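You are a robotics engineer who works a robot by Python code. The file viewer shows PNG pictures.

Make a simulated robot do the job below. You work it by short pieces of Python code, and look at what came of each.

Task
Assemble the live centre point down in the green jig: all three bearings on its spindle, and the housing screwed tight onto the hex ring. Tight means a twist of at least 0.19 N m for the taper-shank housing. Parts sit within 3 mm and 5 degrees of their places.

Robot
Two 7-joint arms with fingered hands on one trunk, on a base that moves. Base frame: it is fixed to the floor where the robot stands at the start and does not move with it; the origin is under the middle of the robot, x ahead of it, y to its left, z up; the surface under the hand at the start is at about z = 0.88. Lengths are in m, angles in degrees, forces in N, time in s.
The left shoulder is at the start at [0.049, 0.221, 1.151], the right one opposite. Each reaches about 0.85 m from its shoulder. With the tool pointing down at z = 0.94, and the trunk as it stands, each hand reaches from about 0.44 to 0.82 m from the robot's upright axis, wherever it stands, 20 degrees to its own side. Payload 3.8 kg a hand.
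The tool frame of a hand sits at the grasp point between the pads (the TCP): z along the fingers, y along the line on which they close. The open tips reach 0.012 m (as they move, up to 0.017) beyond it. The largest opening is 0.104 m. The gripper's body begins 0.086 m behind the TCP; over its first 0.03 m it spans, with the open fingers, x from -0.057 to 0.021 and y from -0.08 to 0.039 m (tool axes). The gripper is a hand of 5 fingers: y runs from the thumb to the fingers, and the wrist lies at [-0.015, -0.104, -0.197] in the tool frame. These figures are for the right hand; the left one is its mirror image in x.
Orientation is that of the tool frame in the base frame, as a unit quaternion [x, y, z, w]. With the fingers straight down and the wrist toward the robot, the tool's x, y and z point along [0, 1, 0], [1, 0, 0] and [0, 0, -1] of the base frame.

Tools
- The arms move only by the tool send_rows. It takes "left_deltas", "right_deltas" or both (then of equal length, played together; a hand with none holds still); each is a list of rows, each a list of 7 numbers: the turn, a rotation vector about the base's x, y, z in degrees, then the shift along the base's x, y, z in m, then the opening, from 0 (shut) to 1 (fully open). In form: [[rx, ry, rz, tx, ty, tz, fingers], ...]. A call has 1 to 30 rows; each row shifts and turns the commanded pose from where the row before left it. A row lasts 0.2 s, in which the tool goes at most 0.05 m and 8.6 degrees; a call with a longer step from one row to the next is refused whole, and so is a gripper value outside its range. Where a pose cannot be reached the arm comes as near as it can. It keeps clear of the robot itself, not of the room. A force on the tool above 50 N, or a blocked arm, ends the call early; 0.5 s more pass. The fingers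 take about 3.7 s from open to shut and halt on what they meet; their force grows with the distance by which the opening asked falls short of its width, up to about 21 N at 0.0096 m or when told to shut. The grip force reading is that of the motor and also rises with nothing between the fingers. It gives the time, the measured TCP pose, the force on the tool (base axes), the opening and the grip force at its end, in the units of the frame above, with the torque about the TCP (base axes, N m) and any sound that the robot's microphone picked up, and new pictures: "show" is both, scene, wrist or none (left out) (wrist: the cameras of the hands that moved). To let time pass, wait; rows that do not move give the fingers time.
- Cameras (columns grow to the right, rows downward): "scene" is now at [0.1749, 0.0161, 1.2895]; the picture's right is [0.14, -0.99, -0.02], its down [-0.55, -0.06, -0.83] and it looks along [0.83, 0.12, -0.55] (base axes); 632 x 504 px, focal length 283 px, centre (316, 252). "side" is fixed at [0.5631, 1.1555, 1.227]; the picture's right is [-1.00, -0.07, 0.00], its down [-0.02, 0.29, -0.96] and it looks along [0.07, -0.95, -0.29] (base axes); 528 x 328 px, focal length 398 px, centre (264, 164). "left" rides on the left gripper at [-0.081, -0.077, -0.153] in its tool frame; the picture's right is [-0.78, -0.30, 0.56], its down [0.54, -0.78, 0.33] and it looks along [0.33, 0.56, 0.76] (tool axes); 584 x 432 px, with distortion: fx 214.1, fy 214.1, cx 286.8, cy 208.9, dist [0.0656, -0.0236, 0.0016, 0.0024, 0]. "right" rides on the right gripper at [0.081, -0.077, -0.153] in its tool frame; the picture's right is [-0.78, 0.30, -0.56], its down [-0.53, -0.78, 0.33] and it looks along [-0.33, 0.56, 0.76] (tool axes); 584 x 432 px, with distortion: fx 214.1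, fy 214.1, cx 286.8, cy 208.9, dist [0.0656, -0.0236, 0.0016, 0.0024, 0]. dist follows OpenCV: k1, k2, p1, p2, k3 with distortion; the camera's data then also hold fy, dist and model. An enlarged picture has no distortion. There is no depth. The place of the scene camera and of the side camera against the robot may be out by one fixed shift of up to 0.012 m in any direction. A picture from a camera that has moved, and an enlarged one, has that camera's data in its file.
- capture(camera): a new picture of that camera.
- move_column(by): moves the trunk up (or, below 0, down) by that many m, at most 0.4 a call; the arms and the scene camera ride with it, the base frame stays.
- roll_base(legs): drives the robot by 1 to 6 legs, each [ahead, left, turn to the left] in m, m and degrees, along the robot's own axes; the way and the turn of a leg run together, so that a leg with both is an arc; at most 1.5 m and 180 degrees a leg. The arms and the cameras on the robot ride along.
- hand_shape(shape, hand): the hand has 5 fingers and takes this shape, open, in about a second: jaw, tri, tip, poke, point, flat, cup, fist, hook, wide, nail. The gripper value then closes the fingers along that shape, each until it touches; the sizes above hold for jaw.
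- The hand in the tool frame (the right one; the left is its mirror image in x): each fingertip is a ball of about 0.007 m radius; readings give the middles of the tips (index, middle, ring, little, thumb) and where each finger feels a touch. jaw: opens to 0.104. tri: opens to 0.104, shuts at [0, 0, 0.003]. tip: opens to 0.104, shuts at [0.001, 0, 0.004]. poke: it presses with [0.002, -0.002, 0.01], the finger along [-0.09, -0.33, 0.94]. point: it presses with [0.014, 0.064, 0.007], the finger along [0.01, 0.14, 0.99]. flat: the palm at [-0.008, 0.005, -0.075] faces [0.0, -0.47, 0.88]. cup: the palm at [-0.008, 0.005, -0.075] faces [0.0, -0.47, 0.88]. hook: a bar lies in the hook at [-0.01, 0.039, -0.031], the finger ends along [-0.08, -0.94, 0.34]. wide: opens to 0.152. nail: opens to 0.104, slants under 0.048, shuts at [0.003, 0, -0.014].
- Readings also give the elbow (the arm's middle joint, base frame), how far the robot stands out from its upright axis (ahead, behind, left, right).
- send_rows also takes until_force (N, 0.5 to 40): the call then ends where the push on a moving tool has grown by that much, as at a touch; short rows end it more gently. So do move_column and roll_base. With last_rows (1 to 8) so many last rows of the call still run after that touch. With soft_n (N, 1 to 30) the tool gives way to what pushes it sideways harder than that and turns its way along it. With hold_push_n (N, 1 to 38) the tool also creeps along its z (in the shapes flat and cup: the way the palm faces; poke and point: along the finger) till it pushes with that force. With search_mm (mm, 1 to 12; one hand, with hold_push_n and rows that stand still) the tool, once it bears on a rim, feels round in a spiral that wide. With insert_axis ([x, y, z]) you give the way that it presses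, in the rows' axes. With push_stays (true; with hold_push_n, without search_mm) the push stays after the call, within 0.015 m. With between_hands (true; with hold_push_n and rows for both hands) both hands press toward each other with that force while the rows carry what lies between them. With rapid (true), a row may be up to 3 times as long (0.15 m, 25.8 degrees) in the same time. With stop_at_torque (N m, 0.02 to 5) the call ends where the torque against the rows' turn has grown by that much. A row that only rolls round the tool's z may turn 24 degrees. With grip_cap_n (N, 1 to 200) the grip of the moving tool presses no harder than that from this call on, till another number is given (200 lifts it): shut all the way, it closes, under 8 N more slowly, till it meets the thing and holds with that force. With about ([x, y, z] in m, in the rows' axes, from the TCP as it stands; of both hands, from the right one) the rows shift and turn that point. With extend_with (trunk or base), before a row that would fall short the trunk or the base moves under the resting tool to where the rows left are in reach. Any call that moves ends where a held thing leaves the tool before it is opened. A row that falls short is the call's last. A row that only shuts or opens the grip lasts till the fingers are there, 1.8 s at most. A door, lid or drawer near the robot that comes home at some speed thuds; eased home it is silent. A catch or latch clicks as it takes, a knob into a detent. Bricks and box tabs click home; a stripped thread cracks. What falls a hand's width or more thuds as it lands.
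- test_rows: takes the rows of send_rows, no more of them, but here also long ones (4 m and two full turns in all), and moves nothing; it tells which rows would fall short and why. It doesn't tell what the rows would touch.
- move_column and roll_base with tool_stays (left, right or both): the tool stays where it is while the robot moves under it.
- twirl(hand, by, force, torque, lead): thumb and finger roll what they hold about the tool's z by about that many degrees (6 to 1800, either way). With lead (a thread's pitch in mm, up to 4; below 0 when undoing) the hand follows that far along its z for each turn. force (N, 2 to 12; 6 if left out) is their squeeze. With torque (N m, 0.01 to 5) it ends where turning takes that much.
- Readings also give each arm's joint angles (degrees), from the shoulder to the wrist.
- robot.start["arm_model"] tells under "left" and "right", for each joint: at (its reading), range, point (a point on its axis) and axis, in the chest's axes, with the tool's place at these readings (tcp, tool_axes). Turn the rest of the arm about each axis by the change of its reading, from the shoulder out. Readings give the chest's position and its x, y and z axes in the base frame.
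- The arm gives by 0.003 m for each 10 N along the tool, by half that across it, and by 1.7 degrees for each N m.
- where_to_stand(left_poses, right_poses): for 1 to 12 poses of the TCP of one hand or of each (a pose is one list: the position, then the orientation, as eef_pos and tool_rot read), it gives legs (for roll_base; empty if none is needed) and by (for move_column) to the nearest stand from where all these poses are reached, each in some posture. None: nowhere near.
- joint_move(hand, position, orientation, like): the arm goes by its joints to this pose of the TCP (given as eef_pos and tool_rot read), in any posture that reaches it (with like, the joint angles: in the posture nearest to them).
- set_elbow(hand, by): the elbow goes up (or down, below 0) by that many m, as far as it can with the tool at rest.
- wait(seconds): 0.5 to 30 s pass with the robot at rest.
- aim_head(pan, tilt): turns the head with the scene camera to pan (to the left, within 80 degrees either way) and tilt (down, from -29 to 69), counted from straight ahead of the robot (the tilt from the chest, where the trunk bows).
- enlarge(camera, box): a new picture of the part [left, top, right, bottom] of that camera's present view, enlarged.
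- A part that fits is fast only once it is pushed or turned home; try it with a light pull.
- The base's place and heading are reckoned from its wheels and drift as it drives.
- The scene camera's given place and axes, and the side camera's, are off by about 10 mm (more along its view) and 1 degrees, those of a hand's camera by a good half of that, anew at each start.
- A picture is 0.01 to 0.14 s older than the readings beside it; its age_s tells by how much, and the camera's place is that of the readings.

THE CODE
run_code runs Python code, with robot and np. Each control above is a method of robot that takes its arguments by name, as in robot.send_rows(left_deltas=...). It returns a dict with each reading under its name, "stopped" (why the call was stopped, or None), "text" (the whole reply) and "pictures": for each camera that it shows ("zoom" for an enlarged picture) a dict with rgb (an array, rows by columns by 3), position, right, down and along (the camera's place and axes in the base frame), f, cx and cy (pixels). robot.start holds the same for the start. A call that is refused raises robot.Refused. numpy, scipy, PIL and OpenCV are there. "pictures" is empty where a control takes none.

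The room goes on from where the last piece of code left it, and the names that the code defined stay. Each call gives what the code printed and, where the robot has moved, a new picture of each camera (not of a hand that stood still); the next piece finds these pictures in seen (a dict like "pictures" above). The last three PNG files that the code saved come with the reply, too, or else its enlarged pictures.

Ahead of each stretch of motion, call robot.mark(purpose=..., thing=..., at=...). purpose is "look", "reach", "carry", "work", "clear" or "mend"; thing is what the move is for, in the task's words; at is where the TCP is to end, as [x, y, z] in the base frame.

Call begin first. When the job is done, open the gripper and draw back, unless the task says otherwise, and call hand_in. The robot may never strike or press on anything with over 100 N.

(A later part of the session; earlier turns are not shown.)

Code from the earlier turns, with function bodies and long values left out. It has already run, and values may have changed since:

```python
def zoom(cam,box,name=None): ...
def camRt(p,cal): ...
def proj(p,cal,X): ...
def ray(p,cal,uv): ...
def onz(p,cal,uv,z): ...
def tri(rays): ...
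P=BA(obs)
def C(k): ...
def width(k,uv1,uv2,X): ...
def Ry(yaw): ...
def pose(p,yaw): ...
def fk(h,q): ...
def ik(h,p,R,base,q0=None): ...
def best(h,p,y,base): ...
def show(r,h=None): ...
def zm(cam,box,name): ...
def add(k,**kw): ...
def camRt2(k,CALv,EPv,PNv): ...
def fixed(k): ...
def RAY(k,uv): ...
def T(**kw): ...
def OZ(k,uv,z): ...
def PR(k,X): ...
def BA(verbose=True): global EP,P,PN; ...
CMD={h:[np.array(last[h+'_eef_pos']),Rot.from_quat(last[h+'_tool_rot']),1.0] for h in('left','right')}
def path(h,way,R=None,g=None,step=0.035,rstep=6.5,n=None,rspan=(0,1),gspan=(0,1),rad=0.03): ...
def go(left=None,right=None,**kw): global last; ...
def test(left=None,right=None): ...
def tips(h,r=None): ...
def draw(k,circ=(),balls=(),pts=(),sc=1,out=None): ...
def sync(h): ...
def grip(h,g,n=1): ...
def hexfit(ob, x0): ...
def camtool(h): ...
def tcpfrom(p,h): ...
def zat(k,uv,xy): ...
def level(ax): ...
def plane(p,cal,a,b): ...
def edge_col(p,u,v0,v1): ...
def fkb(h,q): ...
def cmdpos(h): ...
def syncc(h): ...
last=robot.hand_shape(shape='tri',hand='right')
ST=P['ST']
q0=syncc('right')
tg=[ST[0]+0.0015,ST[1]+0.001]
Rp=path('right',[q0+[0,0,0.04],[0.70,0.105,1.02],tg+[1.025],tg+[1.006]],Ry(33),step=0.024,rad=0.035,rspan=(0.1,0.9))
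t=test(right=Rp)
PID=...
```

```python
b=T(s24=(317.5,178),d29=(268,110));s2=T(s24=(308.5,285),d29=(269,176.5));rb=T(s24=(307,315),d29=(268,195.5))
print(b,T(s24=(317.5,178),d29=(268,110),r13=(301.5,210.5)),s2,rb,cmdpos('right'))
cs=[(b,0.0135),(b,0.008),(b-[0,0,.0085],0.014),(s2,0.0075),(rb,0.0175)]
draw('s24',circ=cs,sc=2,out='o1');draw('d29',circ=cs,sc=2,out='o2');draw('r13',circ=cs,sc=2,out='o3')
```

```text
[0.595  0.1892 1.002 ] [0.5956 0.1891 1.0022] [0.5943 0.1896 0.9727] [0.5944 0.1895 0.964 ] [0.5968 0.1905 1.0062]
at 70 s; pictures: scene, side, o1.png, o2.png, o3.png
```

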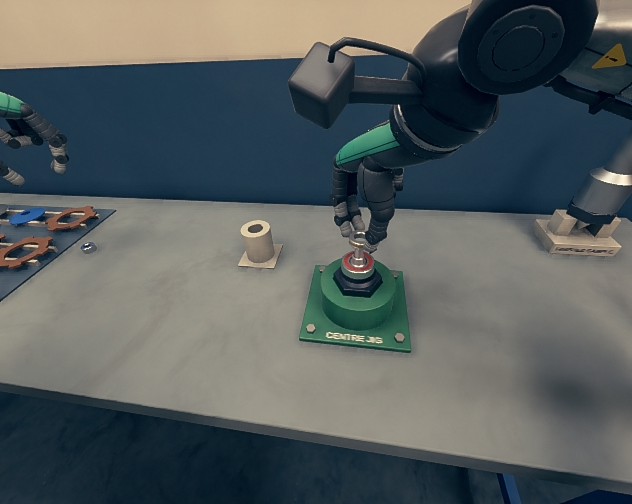

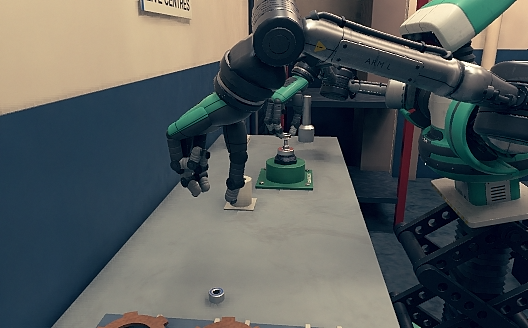

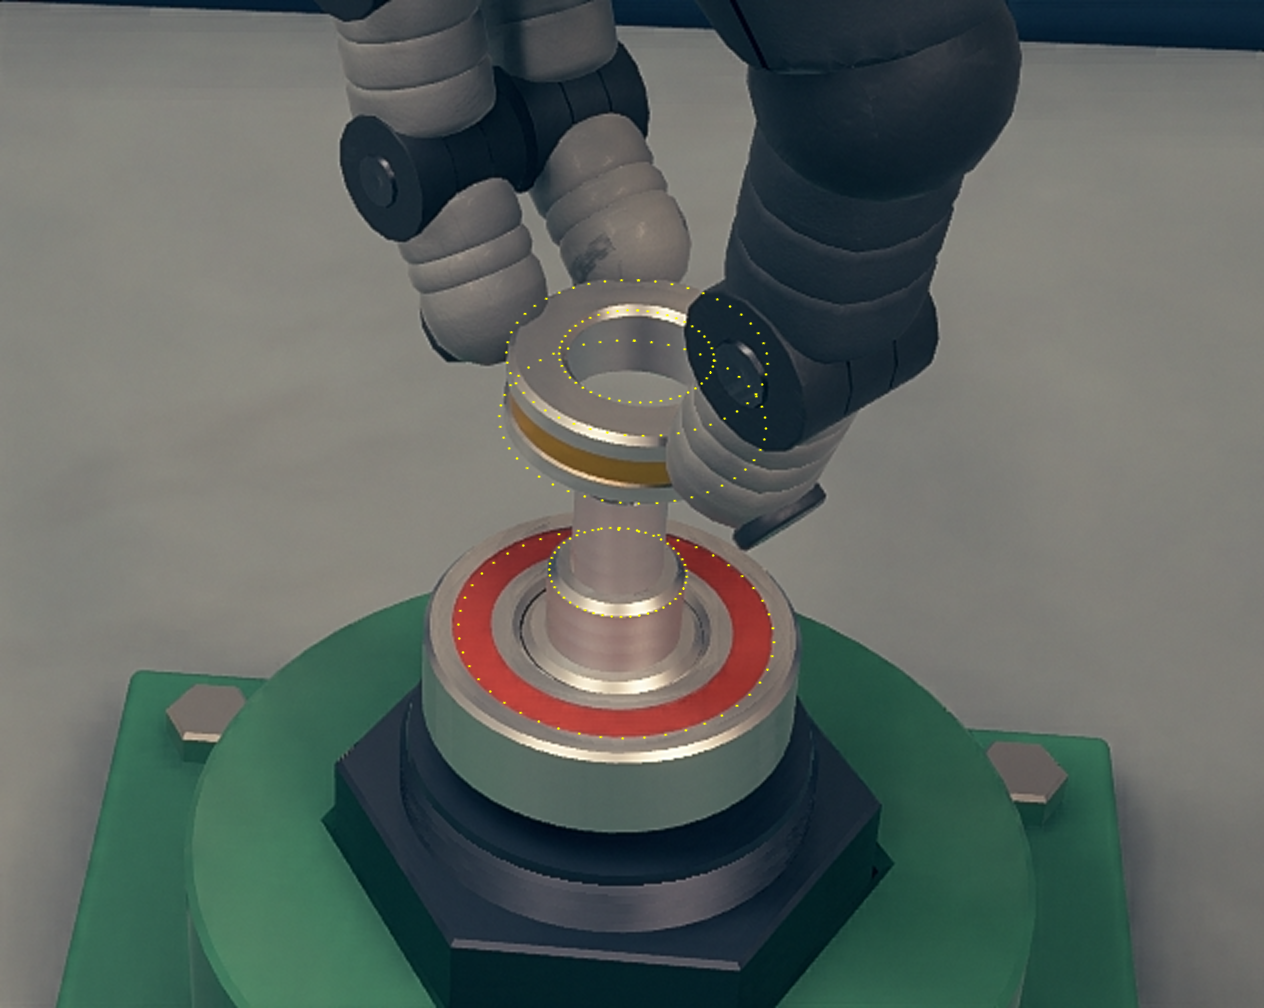

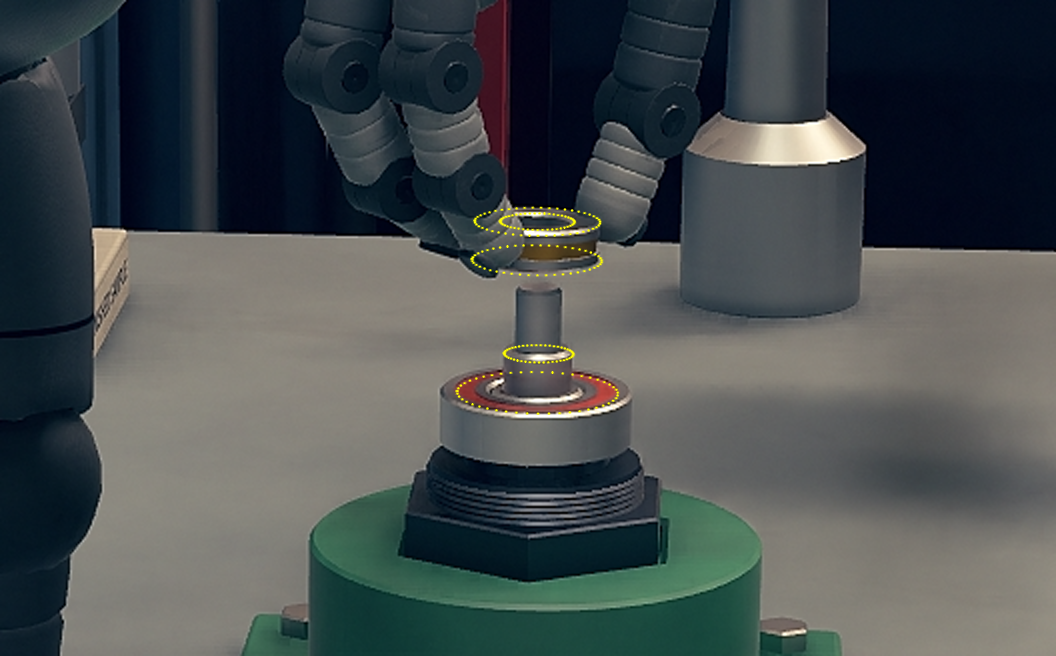

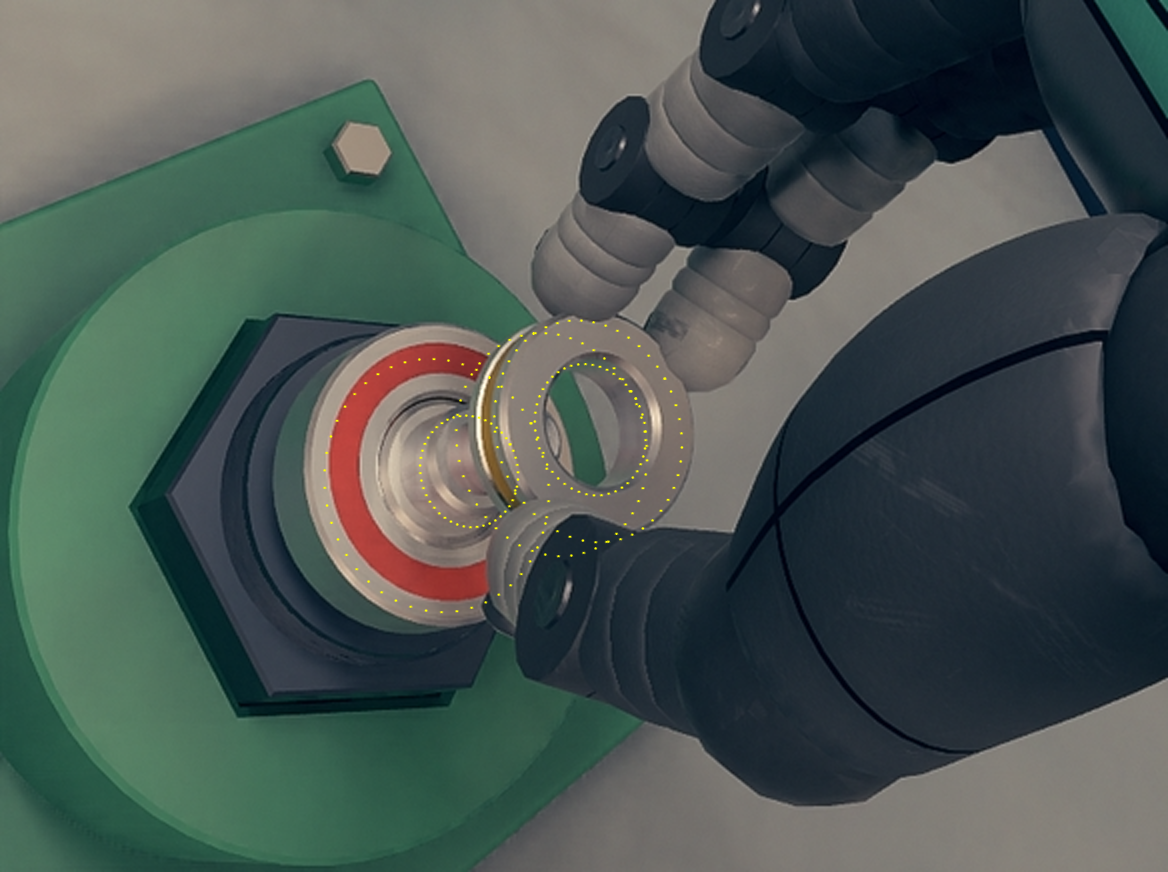

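```python
q0=syncc('right');d=np.array([-0.0005,0.0001,0])
go(right=path('right',[q0+d+[0,0,-0.008],q0+d+[0,0,-0.031]],n=11,rad=0.003),until_force=4);show(last,'right');PID+=1
zm('side',[240,120,330,177],'d30');zm('scene',[310,215,410,305],'s25');zm('right',[215,190,345,310],'r14')
```

```text
stopped: None
t: 72.0
right_eef_pos: [0.5971, 0.1906, 0.9761]
right_tool_rot: [0.478, 0.878, -0.001, 0.001]
right_force: [-0.5, 0.3, 3.9]
right_wrist_torque: [-0.04, -0.03, -0.06]
right_opening: 0.0199
right_gripper_force: 6.0
right_shape: tri
right_fingertips: [[0.0104, 0.0163, 0.0038], [-0.0091, 0.0152, 0.0032], [-0.0257, -0.0046, -0.0657], [-0.0372, -0.0044, -0.0701], [0.0007, -0.0214, 0.0034]]
right_touch: [[0.0072, 0.0118, 0.0041], [-0.0052, 0.0114, 0.004], -, -, [0.0013, -0.0144, 0.0036]]
right_joint angles: [102.0, 31.6, -71.3, 111.9, -111.1, 81.5, -134.0]
right_elbow: [0.437, -0.1814, 1.0741]
right joints allow a turn about the tool's z of: [160.0, -30.0]
trunk travel left (down, up): [-0.158, 0.299]
robot x, y, heading: [0.1028, 0.1672, -0.0]
stands out: [0.638, 0.392, 0.636, 0.416]
chest position: [0.1363, 0.168, 1.0794]
chest axes: [[0.9729, 0.0005, -0.231], [-0.0005, 1.0, -0.0001], [0.231, 0.0002, 0.9729]]
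head pan, tilt: [7.9, 25.6]
at 72 s; pictures: scene, right, side, d30.png, s25.png, r14.png
```

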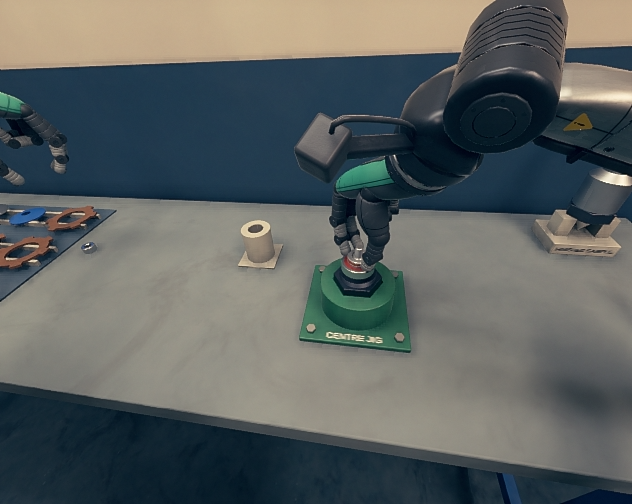

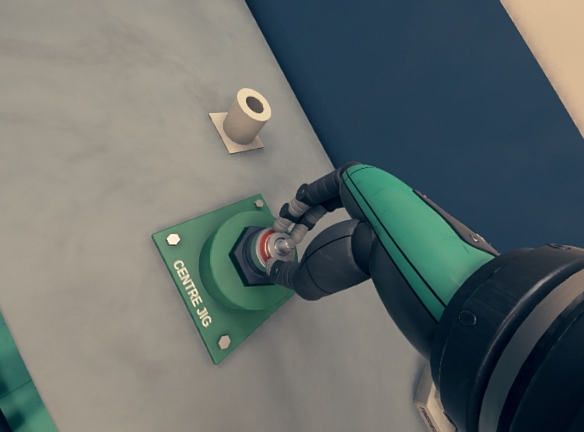

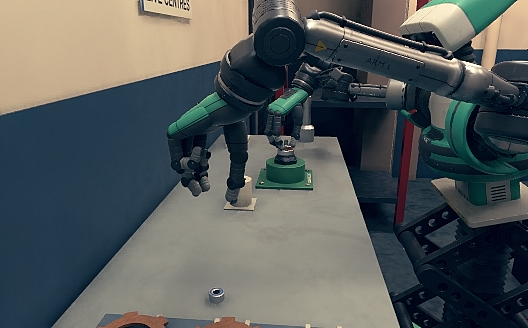

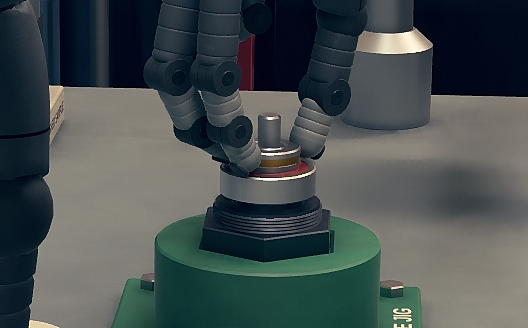

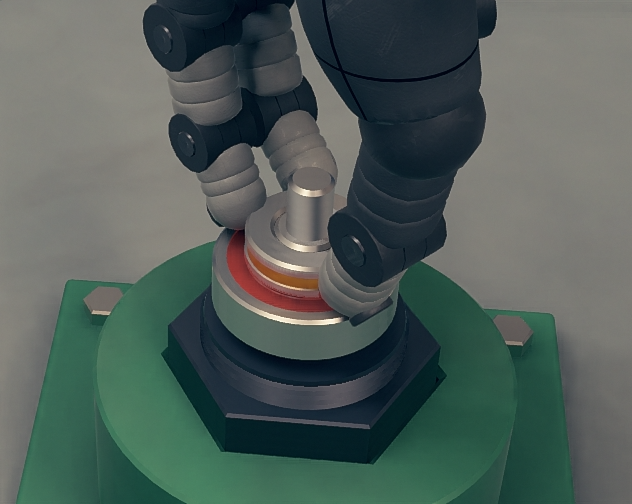

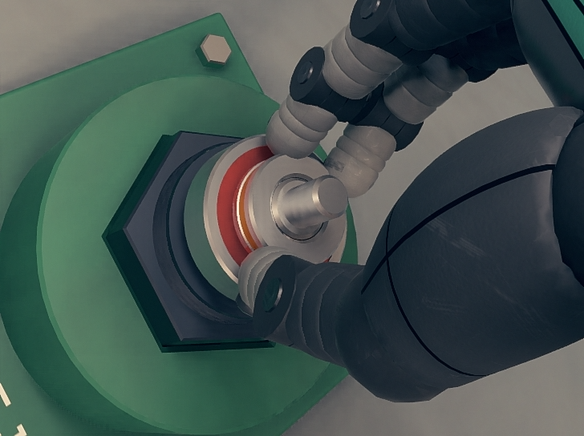

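```python
robot.mark(purpose='clear',thing='thrust (yellow) bearing',at=[0.597,0.19,1.05])
go(right=grip('right',0.38));print(last['right_opening'],last.get('right_touch'),last['right_force'])
q0=syncc('right');p0=syncc('left');ho=P['hous'];print(ho)
def longrows(h,seq,g):
    p,R=CMD[h][0],CMD[h][1];rows=[]
    for pp,y in seq:
        Rn=Ry(y);rows.append(list(map(float,np.r_[np.degrees((Rn*R.inv()).as_rotvec()),np.array(pp)-p,g])));p=np.array(pp);R=Rn
    return rows
for y in(-25,-10):
    seq=[([q0[0],q0[1],1.06],33),([ho[0],ho[1],1.09],y),([ho[0],ho[1],1.015],y),([ho[0],ho[1],1.08],y),([0.596,0.19,1.145],40),([0.596,0.19,1.075],40),([0.596,0.19,1.075],0),([0.596,0.19,1.075],-40),([0.596,0.19,1.075],-70),([0.596,0.19,1.075],-100)]
    print(y,robot.test_rows(right_deltas=longrows('right',seq,0.45))['text'])
zm('left',[300,245,380,305],'l28')
```

```text
0.0395 None [-0.4, 0.0, -0.2]
[ 0.5319 -0.2369  1.0405]
-25 right hand would fall short: row 10 (row 10: the arm would meet the robot's body; short by 0.0 m and 6.0 degrees; the last pose is in reach with the trunk moved by 0.05 m; with extend_with the robot looks for a place from which the rows are in reach)
right fingertips at the last pose, as now bent (base frame): [[0.6, 0.162, 1.071], [0.583, 0.165, 1.071], [0.573, 0.201, 1.132], [0.562, 0.205, 1.138], [0.601, 0.217, 1.072]]
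-10 right hand would fall short: row 10 (row 10: the arm would meet the robot's body; short by 0.0 m and 6.0 degrees; the last pose is in reach with the trunk moved by 0.05 m; with extend_with the robot looks for a place from which the rows are in reach)
right fingertips at the last pose, as now bent (base frame): [[0.6, 0.162, 1.071], [0.583, 0.165, 1.071], [0.573, 0.201, 1.132], [0.562, 0.205, 1.138], [0.601, 0.217, 1.072]]
at 74 s; pictures: scene, right, side, l28.png
```

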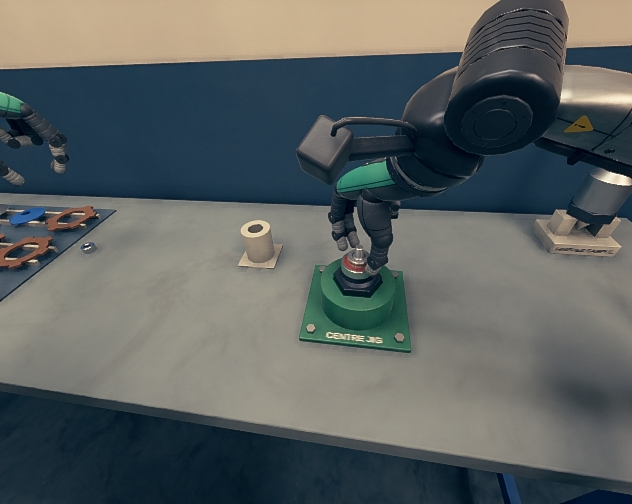

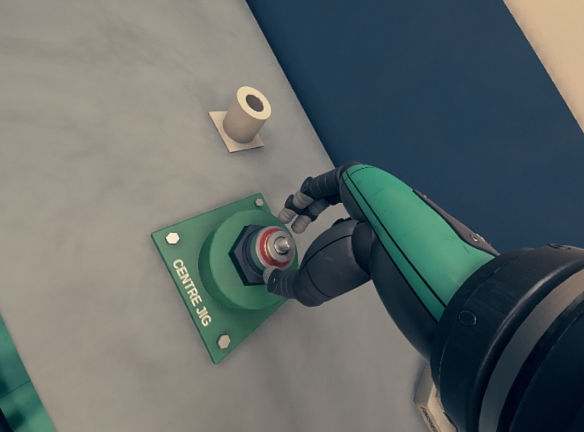

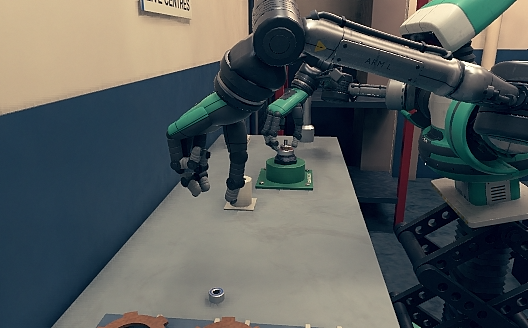

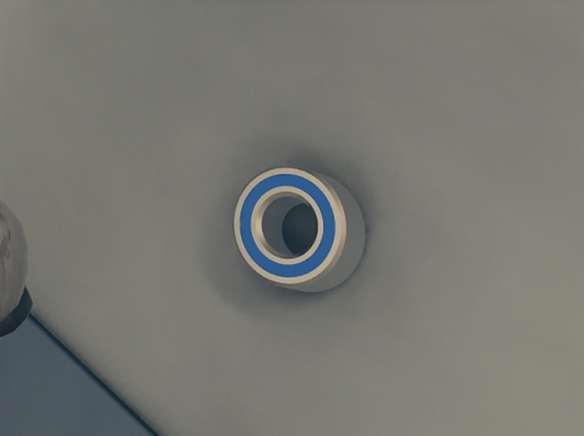

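```python
b2=OZ('l28',(286,225.5),0.8935);print(b2,P['blue']);bl=(b2+P['blue'])/2
Rp=path('right',[[q0[0],q0[1],1.065],[ho[0],ho[1],1.09],[ho[0],ho[1],1.066]],Ry(-12),g=0.46,gspan=(0.2,1),rspan=(0.12,0.9),step=0.035)
Lp=path('left',[[bl[0],bl[1],0.95],[bl[0],bl[1],0.8935]],n=len(Rp[0]))
t=test(Lp,Rp)
if 'every row is in reach' in t and np.linalg.norm(b2-P['blue'])<0.003:
    robot.mark(purpose='reach',thing='small (blue) bearing',at=[float(bl[0]),float(bl[1]),0.8935])
    go(Lp,Rp);show(last);PID+=1
zm('side',[160,250,270,322],'d31');zm('left',[230,195,340,305],'l29');zm('right',[190,175,350,325],'r15')
```

```text
[0.6764 0.6917 0.8935] [0.676  0.6906 0.8934]
every row is in reach
left fingertips at the last pose, as now bent (base frame): [[0.694, 0.67, 0.89], [0.702, 0.684, 0.89], [0.683, 0.716, 0.949], [0.688, 0.727, 0.954], [0.653, 0.704, 0.891]]
right fingertips at the last pose, as now bent (base frame): [[0.56, -0.234, 1.062], [0.556, -0.252, 1.062], [0.52, -0.26, 1.123], [0.516, -0.271, 1.129], [0.505, -0.231, 1.063]]
stopped: None
t: 77.7
left_eef_pos: [0.6765, 0.6911, 0.8946]
left_tool_rot: [0.867, 0.498, -0.002, -0.001]
left_force: [-0.1, -0.6, 0.2]
left_wrist_torque: [0.02, 0.02, 0.0]
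left_opening: 0.0365
left_gripper_force: 0.1
left_shape: tri
left_fingertips: [[-0.0091, 0.0262, 0.0035], [0.0082, 0.0258, 0.0044], [0.0243, -0.0065, -0.0552], [0.0367, -0.0078, -0.0609], [-0.0004, -0.0275, 0.003]]
left_joint angles: [-49.4, 107.0, 56.1, 63.8, 128.1, -60.6, -50.3]
left_elbow: [0.2804, 0.6591, 1.1051]
right_eef_pos: [0.5318, -0.2389, 1.0644]
right_tool_rot: [0.776, 0.631, 0.001, -0.002]
right_force: [-0.5, 0.3, 0.1]
right_wrist_torque: [0.0, 0.01, -0.01]
right_opening: 0.046
right_gripper_force: 0.1
right_shape: tri
right_fingertips: [[0.0088, 0.0311, 0.0029], [-0.0098, 0.0308, 0.0044], [-0.0253, -0.0071, -0.0566], [-0.0351, -0.0081, -0.0628], [-0.0009, -0.0302, 0.0025]]
right_joint angles: [101.5, 95.6, -52.6, 119.8, -93.7, 90.7, -144.9]
right_elbow: [0.1717, -0.3473, 1.0855]
left joints allow a turn about the tool's z of: [30.0, -170.0]
right joints allow a turn about the tool's z of: [40.0, -20.0]
trunk travel left (down, up): [-0.158, 0.299]
robot x, y, heading: [0.1028, 0.1672, -0.0]
stands out: [0.64, 0.392, 0.646, 0.58]
chest position: [0.1367, 0.1679, 1.0793]
chest axes: [[0.9728, 0.0005, -0.2315], [-0.0005, 1.0, 0.0], [0.2315, 0.0002, 0.9728]]
head pan, tilt: [7.9, 25.6]
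at 78 s; pictures: scene, right, left, side, d31.png, l29.png, r15.png
```

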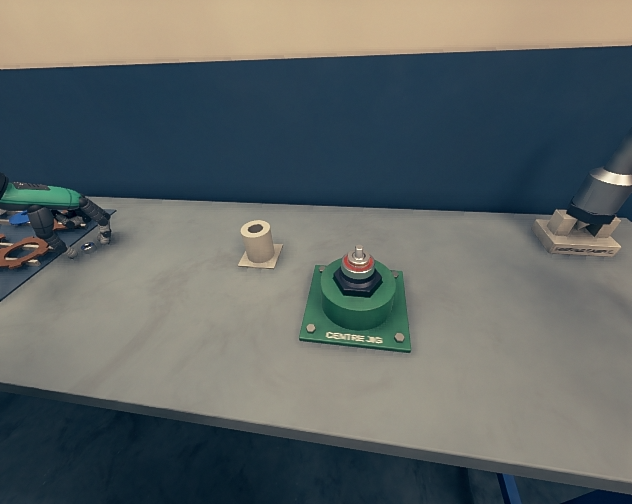

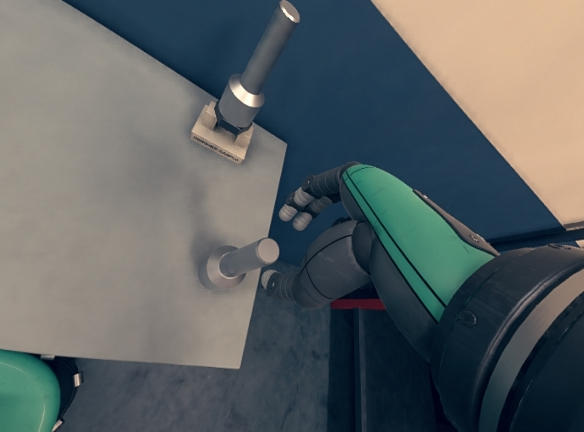

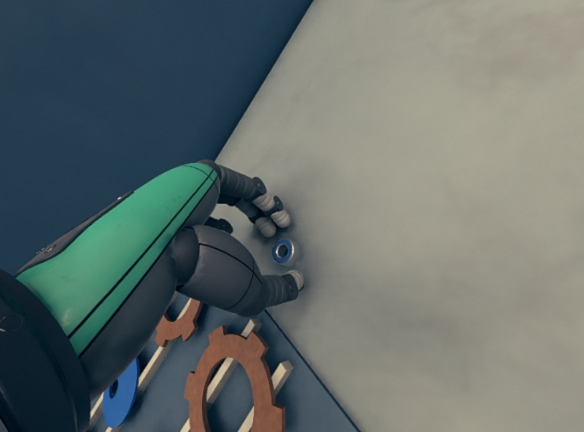

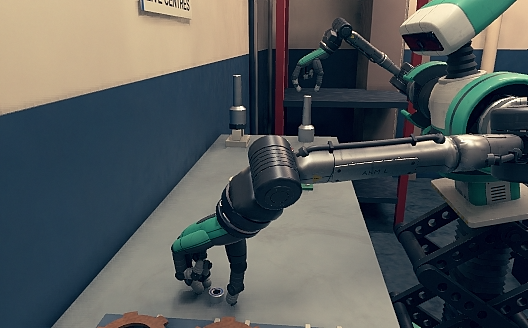

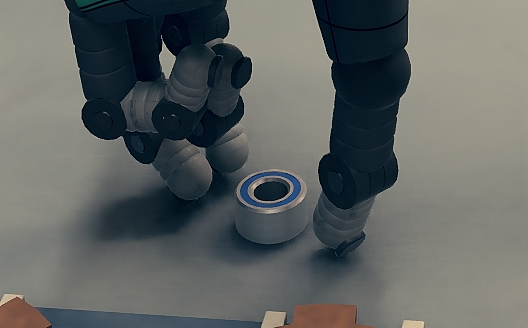

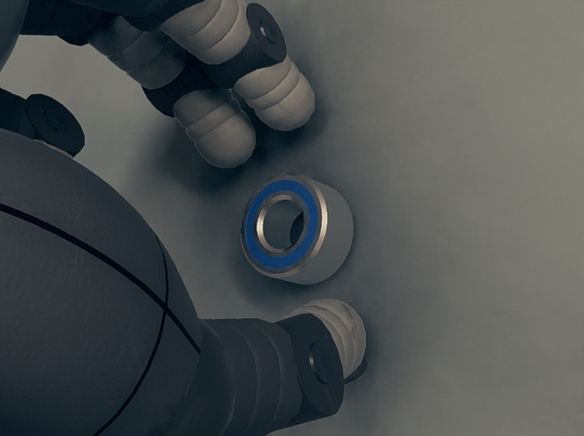

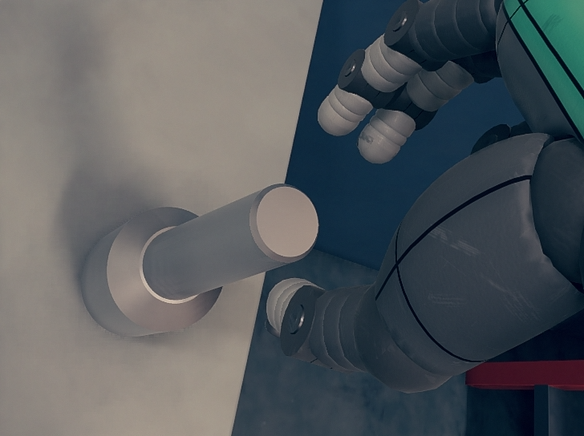

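```python
print(T(d31=(188,176),l29=(222,134)),T(d31=(228,151),l29=(284,98)),T(d31=(339,224),l29=(327,345)),T(d31=(271,189.5),l29=(281.5,225)))
p0=syncc('left');print(p0)
go(left=([[0,0,0,0,0,-0.0022,0.3],[0,0,0,0,0,0,0]],[p0+[0,0,-0.0022],CMD['left'][1],0]),grip_cap_n=8)
show(last,'left');PID+=1
zm('side',[160,250,270,322],'d32');zm('left',[230,195,340,305],'l30')
```

```text
[0.7039 0.6839 0.8928] [0.6946 0.6689 0.892 ] [0.6535 0.7036 0.8919] [0.6762 0.6909 0.8938]
[0.6761 0.6909 0.8938]
stopped: None
t: 79.8
left_eef_pos: [0.6747, 0.6902, 0.8927]
left_tool_rot: [0.867, 0.498, -0.002, -0.001]
left_force: [0.0, -0.6, 0.9]
left_wrist_torque: [-0.03, -0.01, -0.02]
left_opening: 0.0149
left_gripper_force: 6.0
left_shape: tri
left_fingertips: [[-0.0093, 0.0126, 0.0044], [0.0085, 0.0153, 0.0042], [0.0252, -0.0069, -0.061], [0.0363, -0.008, -0.0674], [-0.0007, -0.0154, 0.003]]
left_touch: [[-0.0057, 0.0085, 0.0039], [0.0067, 0.0103, 0.0039], -, -, [-0.0006, -0.0096, 0.0029]]
left_joint angles: [-49.4, 106.8, 56.0, 64.2, 127.9, -60.3, -50.2]
left_elbow: [0.2787, 0.6591, 1.1077]
left joints allow a turn about the tool's z of: [30.0, -170.0]
trunk travel left (down, up): [-0.158, 0.299]
robot x, y, heading: [0.1028, 0.1672, -0.0]
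stands out: [0.632, 0.392, 0.646, 0.58]
chest position: [0.1367, 0.1679, 1.0793]
chest axes: [[0.9728, 0.0005, -0.2315], [-0.0005, 1.0, 0.0], [0.2315, 0.0001, 0.9728]]
head pan, tilt: [7.9, 25.6]
at 80 s; pictures: scene, left, side, d32.png, l30.png
```

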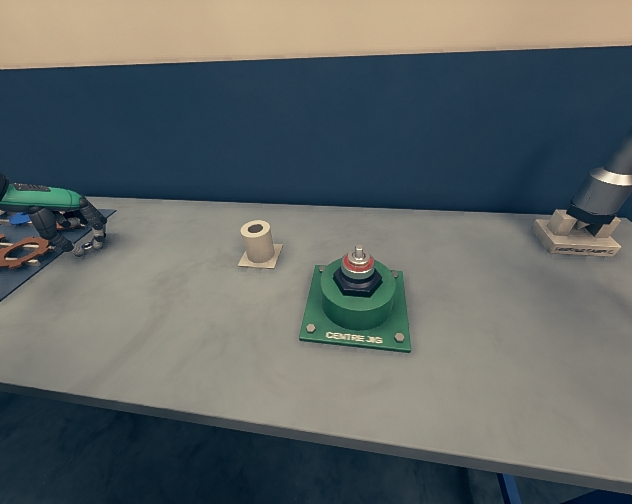

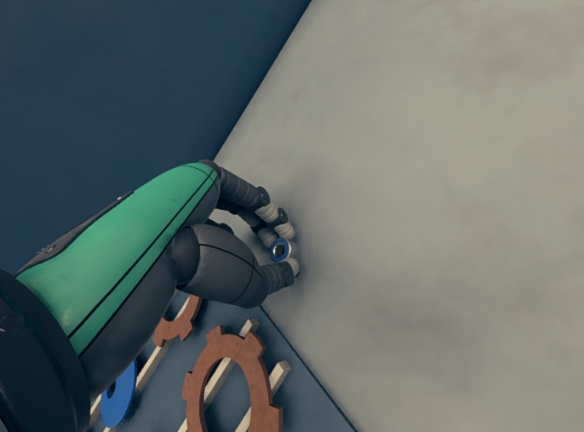

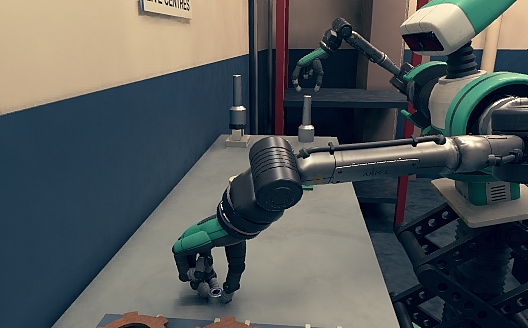

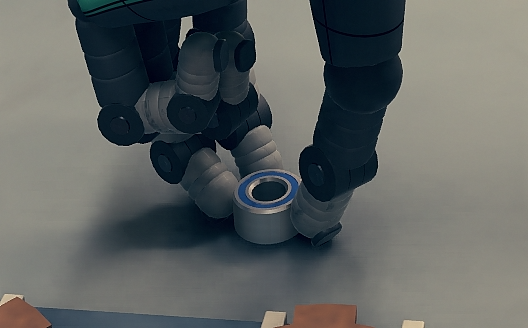

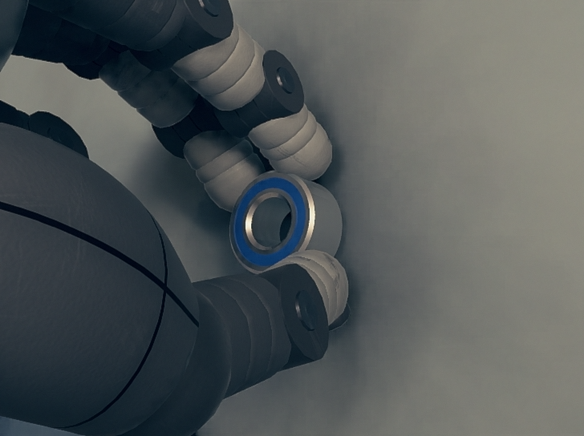

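```python
robot.mark(purpose='carry',thing='small (blue) bearing',at=[0.594,0.1895,0.985])
p0=syncc('left');tg=[0.5937,0.1897]
Lp=path('left',[p0+[0,0,0.05],[0.645,0.5,1.015],tg+[1.024],tg+[1.004]],Ry(-45),step=0.03,rad=0.035,rspan=(0.1,0.9))
t=test(Lp);print(len(Lp[0]))
if 'every row is in reach' in t:
    go(left=Lp);show(last,'left');PID+=1
zm('side',[240,115,330,172],'d33');zm('scene',[310,205,410,289],'s26');zm('left',[230,195,360,305],'l31')
```

```text
every row is in reach
left fingertips at the last pose, as now bent (base frame): [[0.597, 0.174, 1.0], [0.611, 0.185, 1.0], [0.607, 0.212, 1.065], [0.614, 0.22, 1.071], [0.582, 0.2, 1.001]]
22
stopped: None
t: 84.8
left_eef_pos: [0.5933, 0.1895, 1.0046]
left_tool_rot: [0.925, 0.379, -0.002, 0.0]
left_force: [0.8, -0.3, 0.9]
left_wrist_torque: [0.02, 0.01, 0.0]
left_opening: 0.0141
left_gripper_force: 8.2
left_shape: tri
left_fingertips: [[-0.0096, 0.0122, 0.0039], [0.0085, 0.0153, 0.0042], [0.0252, -0.0046, -0.066], [0.0368, -0.0053, -0.0703], [-0.0004, -0.0161, 0.0028]]
left_touch: [[-0.0048, 0.0082, 0.0032], [0.0077, 0.0102, 0.0035], -, -, [0.0005, -0.0087, 0.003]]
left_joint angles: [-32.9, 140.5, 64.1, 112.1, 108.1, -47.9, 23.5]
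left_elbow: [0.3572, 0.5541, 1.2313]
left joints allow a turn about the tool's z of: [60.0, -40.0]
trunk travel left (down, up): [-0.158, 0.299]
robot x, y, heading: [0.1028, 0.1672, -0.0]
stands out: [0.555, 0.392, 0.458, 0.58]
chest position: [0.1368, 0.1678, 1.0791]
chest axes: [[0.9728, 0.0006, -0.2317], [-0.0006, 1.0, 0.0001], [0.2317, 0.0, 0.9728]]
head pan, tilt: [7.9, 25.6]
at 85 s; pictures: scene, left, side, d33.png, s26.png, l31.png
```

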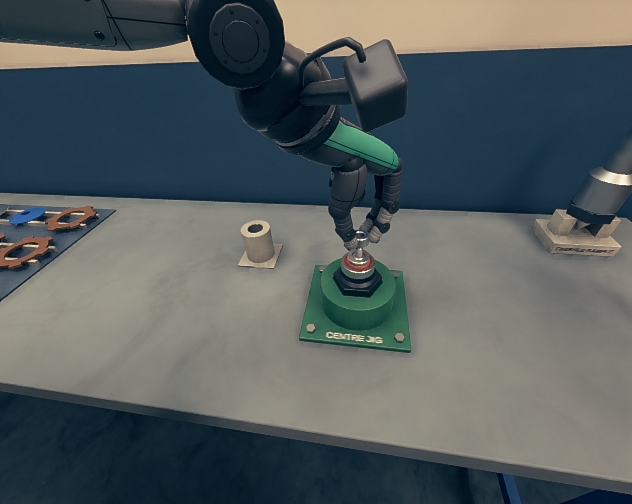

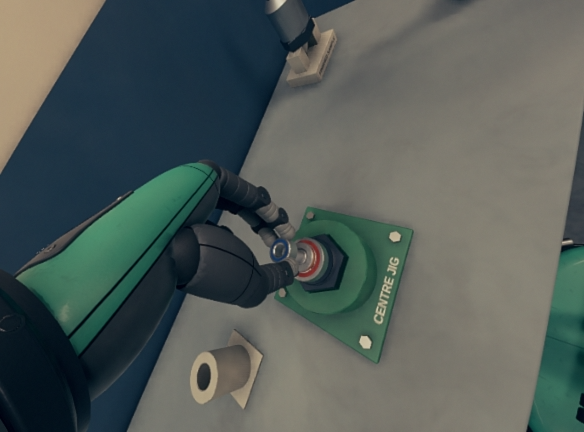

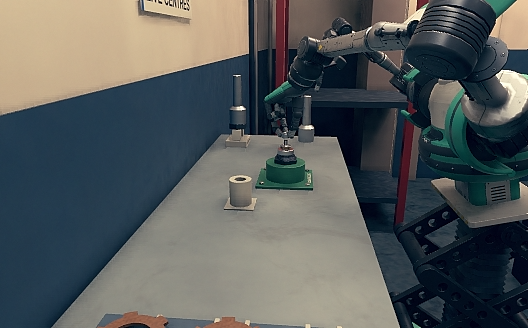

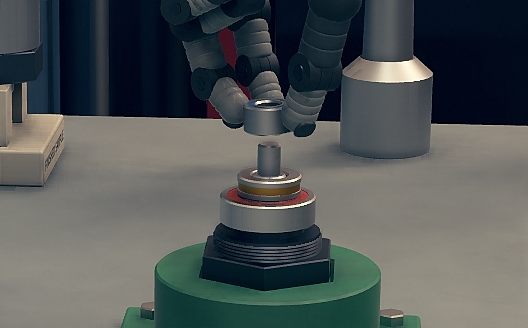

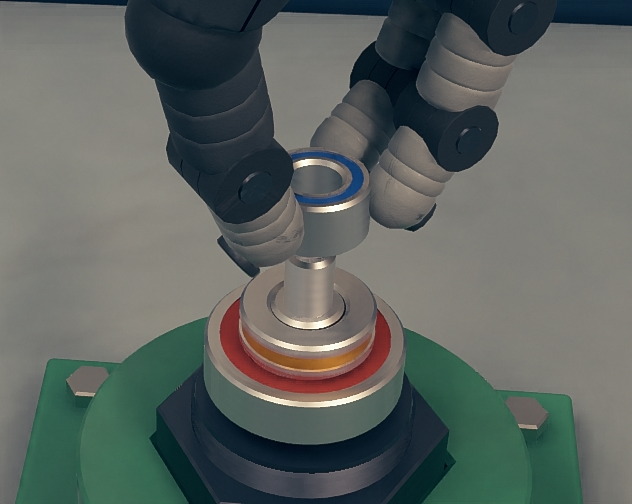

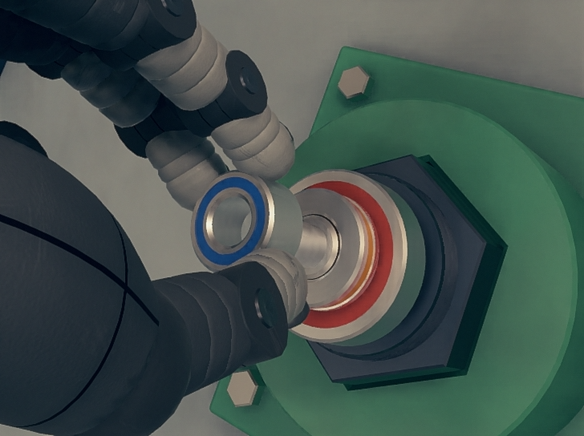

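```python
b=T(s26=(316,178.5),d33=(268.3,103));s3=T(s26=(310.5,250),d33=(269.5,142));tt=T(s26=(308.5,306),d33=(269,176))
p0=syncc('left')
print(b,T(s26=(316,178.5),d33=(268.3,103),l31=(226.5,221)),s3,tt,p0)
d=np.r_[((s3+tt)/2-b)[:2],0];print(d)
if np.linalg.norm(d)<0.002:
    d=d*0.7
    go(left=path('left',[p0+d+[0,0,-0.003],p0+d+[0,0,-0.0205]],n=11,rad=0.001),until_force=4);show(last,'left');PID+=1
zm('side',[240,115,330,172],'d34');zm('scene',[310,205,410,289],'s27');zm('left',[230,195,360,305],'l32')
```

```text
[0.5948 0.1895 1.005 ] [0.5951 0.1902 1.0053] [0.594  0.1897 0.9878] [0.5941 0.1894 0.9727] [0.5943 0.1895 1.0042]
[-0.0007  0.      0.    ]
stopped: None
t: 87.3
left_eef_pos: [0.5927, 0.189, 0.9861]
left_tool_rot: [0.925, 0.379, -0.002, 0.0]
left_force: [-0.2, 0.4, 2.6]
left_wrist_torque: [0.0, -0.03, 0.03]
left_opening: 0.0143
left_gripper_force: 8.5
left_shape: tri
left_fingertips: [[-0.0096, 0.0122, 0.0039], [0.0085, 0.0153, 0.0042], [0.0252, -0.0046, -0.066], [0.0368, -0.0053, -0.0703], [-0.0004, -0.0161, 0.0028]]
left_touch: [[-0.0056, 0.0085, 0.0037], [0.0069, 0.0104, 0.0036], -, -, [-0.0004, -0.0108, 0.0028]]
left_joint angles: [-33.8, 140.7, 62.2, 113.5, 105.5, -45.3, 25.2]
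left_elbow: [0.3634, 0.5537, 1.2269]
left joints allow a turn about the tool's z of: [60.0, -40.0]
trunk travel left (down, up): [-0.158, 0.299]
robot x, y, heading: [0.1028, 0.1672, -0.0]
stands out: [0.555, 0.392, 0.458, 0.58]
chest position: [0.1365, 0.1678, 1.0792]
chest axes: [[0.9728, 0.0005, -0.2314], [-0.0005, 1.0, 0.0], [0.2314, 0.0001, 0.9728]]
head pan, tilt: [7.9, 25.6]
at 87 s; pictures: scene, left, side, d34.png, s27.png, l32.png
```

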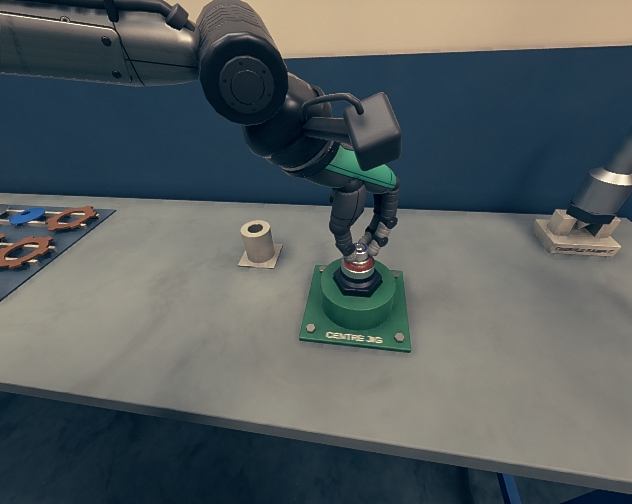

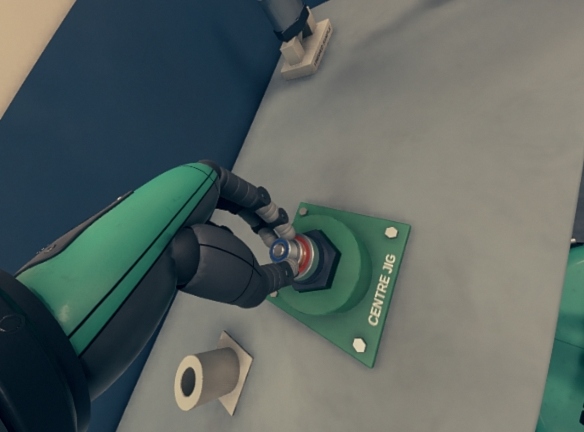

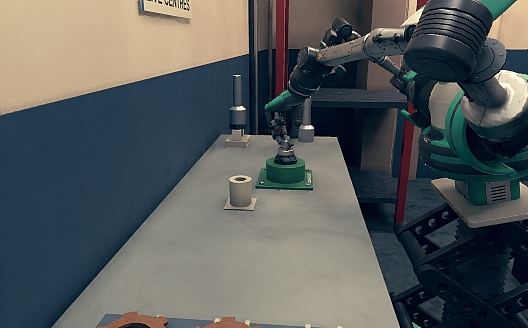

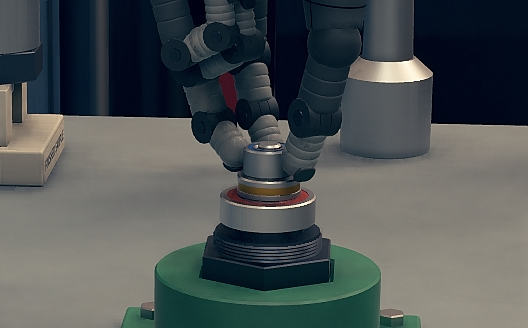

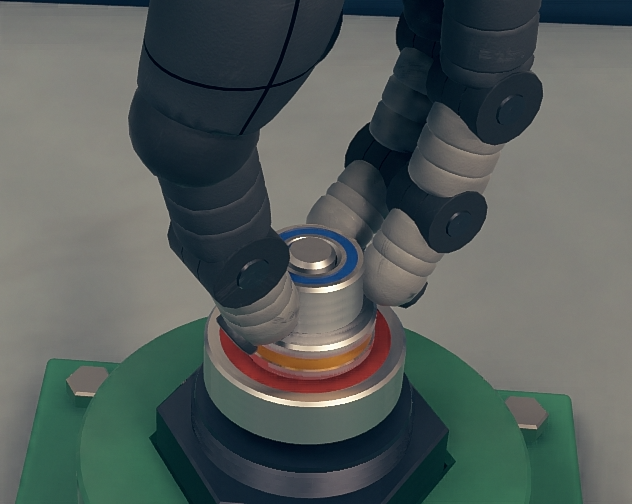

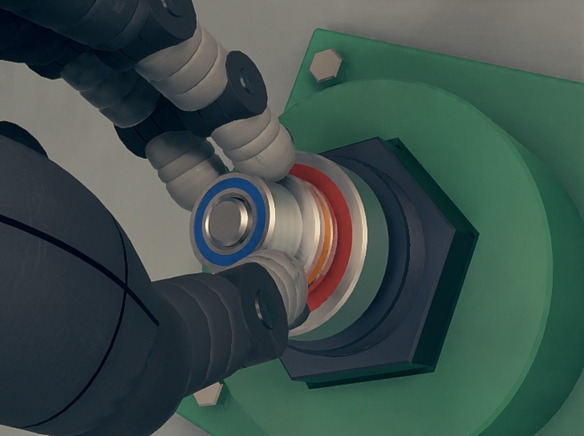

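```python
zm('side',[263,72,351,146],'d35');zm('right',[190,175,350,325],'r16')
tp=tips('right');print(tp[[0,1,4]],last['right_eef_pos'],cmdpos('right'))
h1=OZ('r16',(288,223),1.0405);print(h1,ho)
cs=[(h1,0.012),(h1-[0,0,0.1015],0.0157),(h1-[0,0,0.112],0.0275),(h1-[0,0,0.1595],0.0275)]
draw('r16',circ=cs,balls=tp[[0,1,4]],sc=2,out='o1');draw('d35',circ=cs,balls=tp[[0,1,4]],sc=2,out='o2')
```

```text
[[ 0.5639 -0.2365  1.0617]
 [ 0.5598 -0.2547  1.0601]
 [ 0.5019 -0.2335  1.0622]] [0.5317, -0.2388, 1.0646] [ 0.5319 -0.237   1.0655]
[ 0.5318 -0.2378  1.0405] [ 0.5319 -0.2369  1.0405]
at 87 s; pictures: scene, side, r16.png, o1.png, o2.png
```

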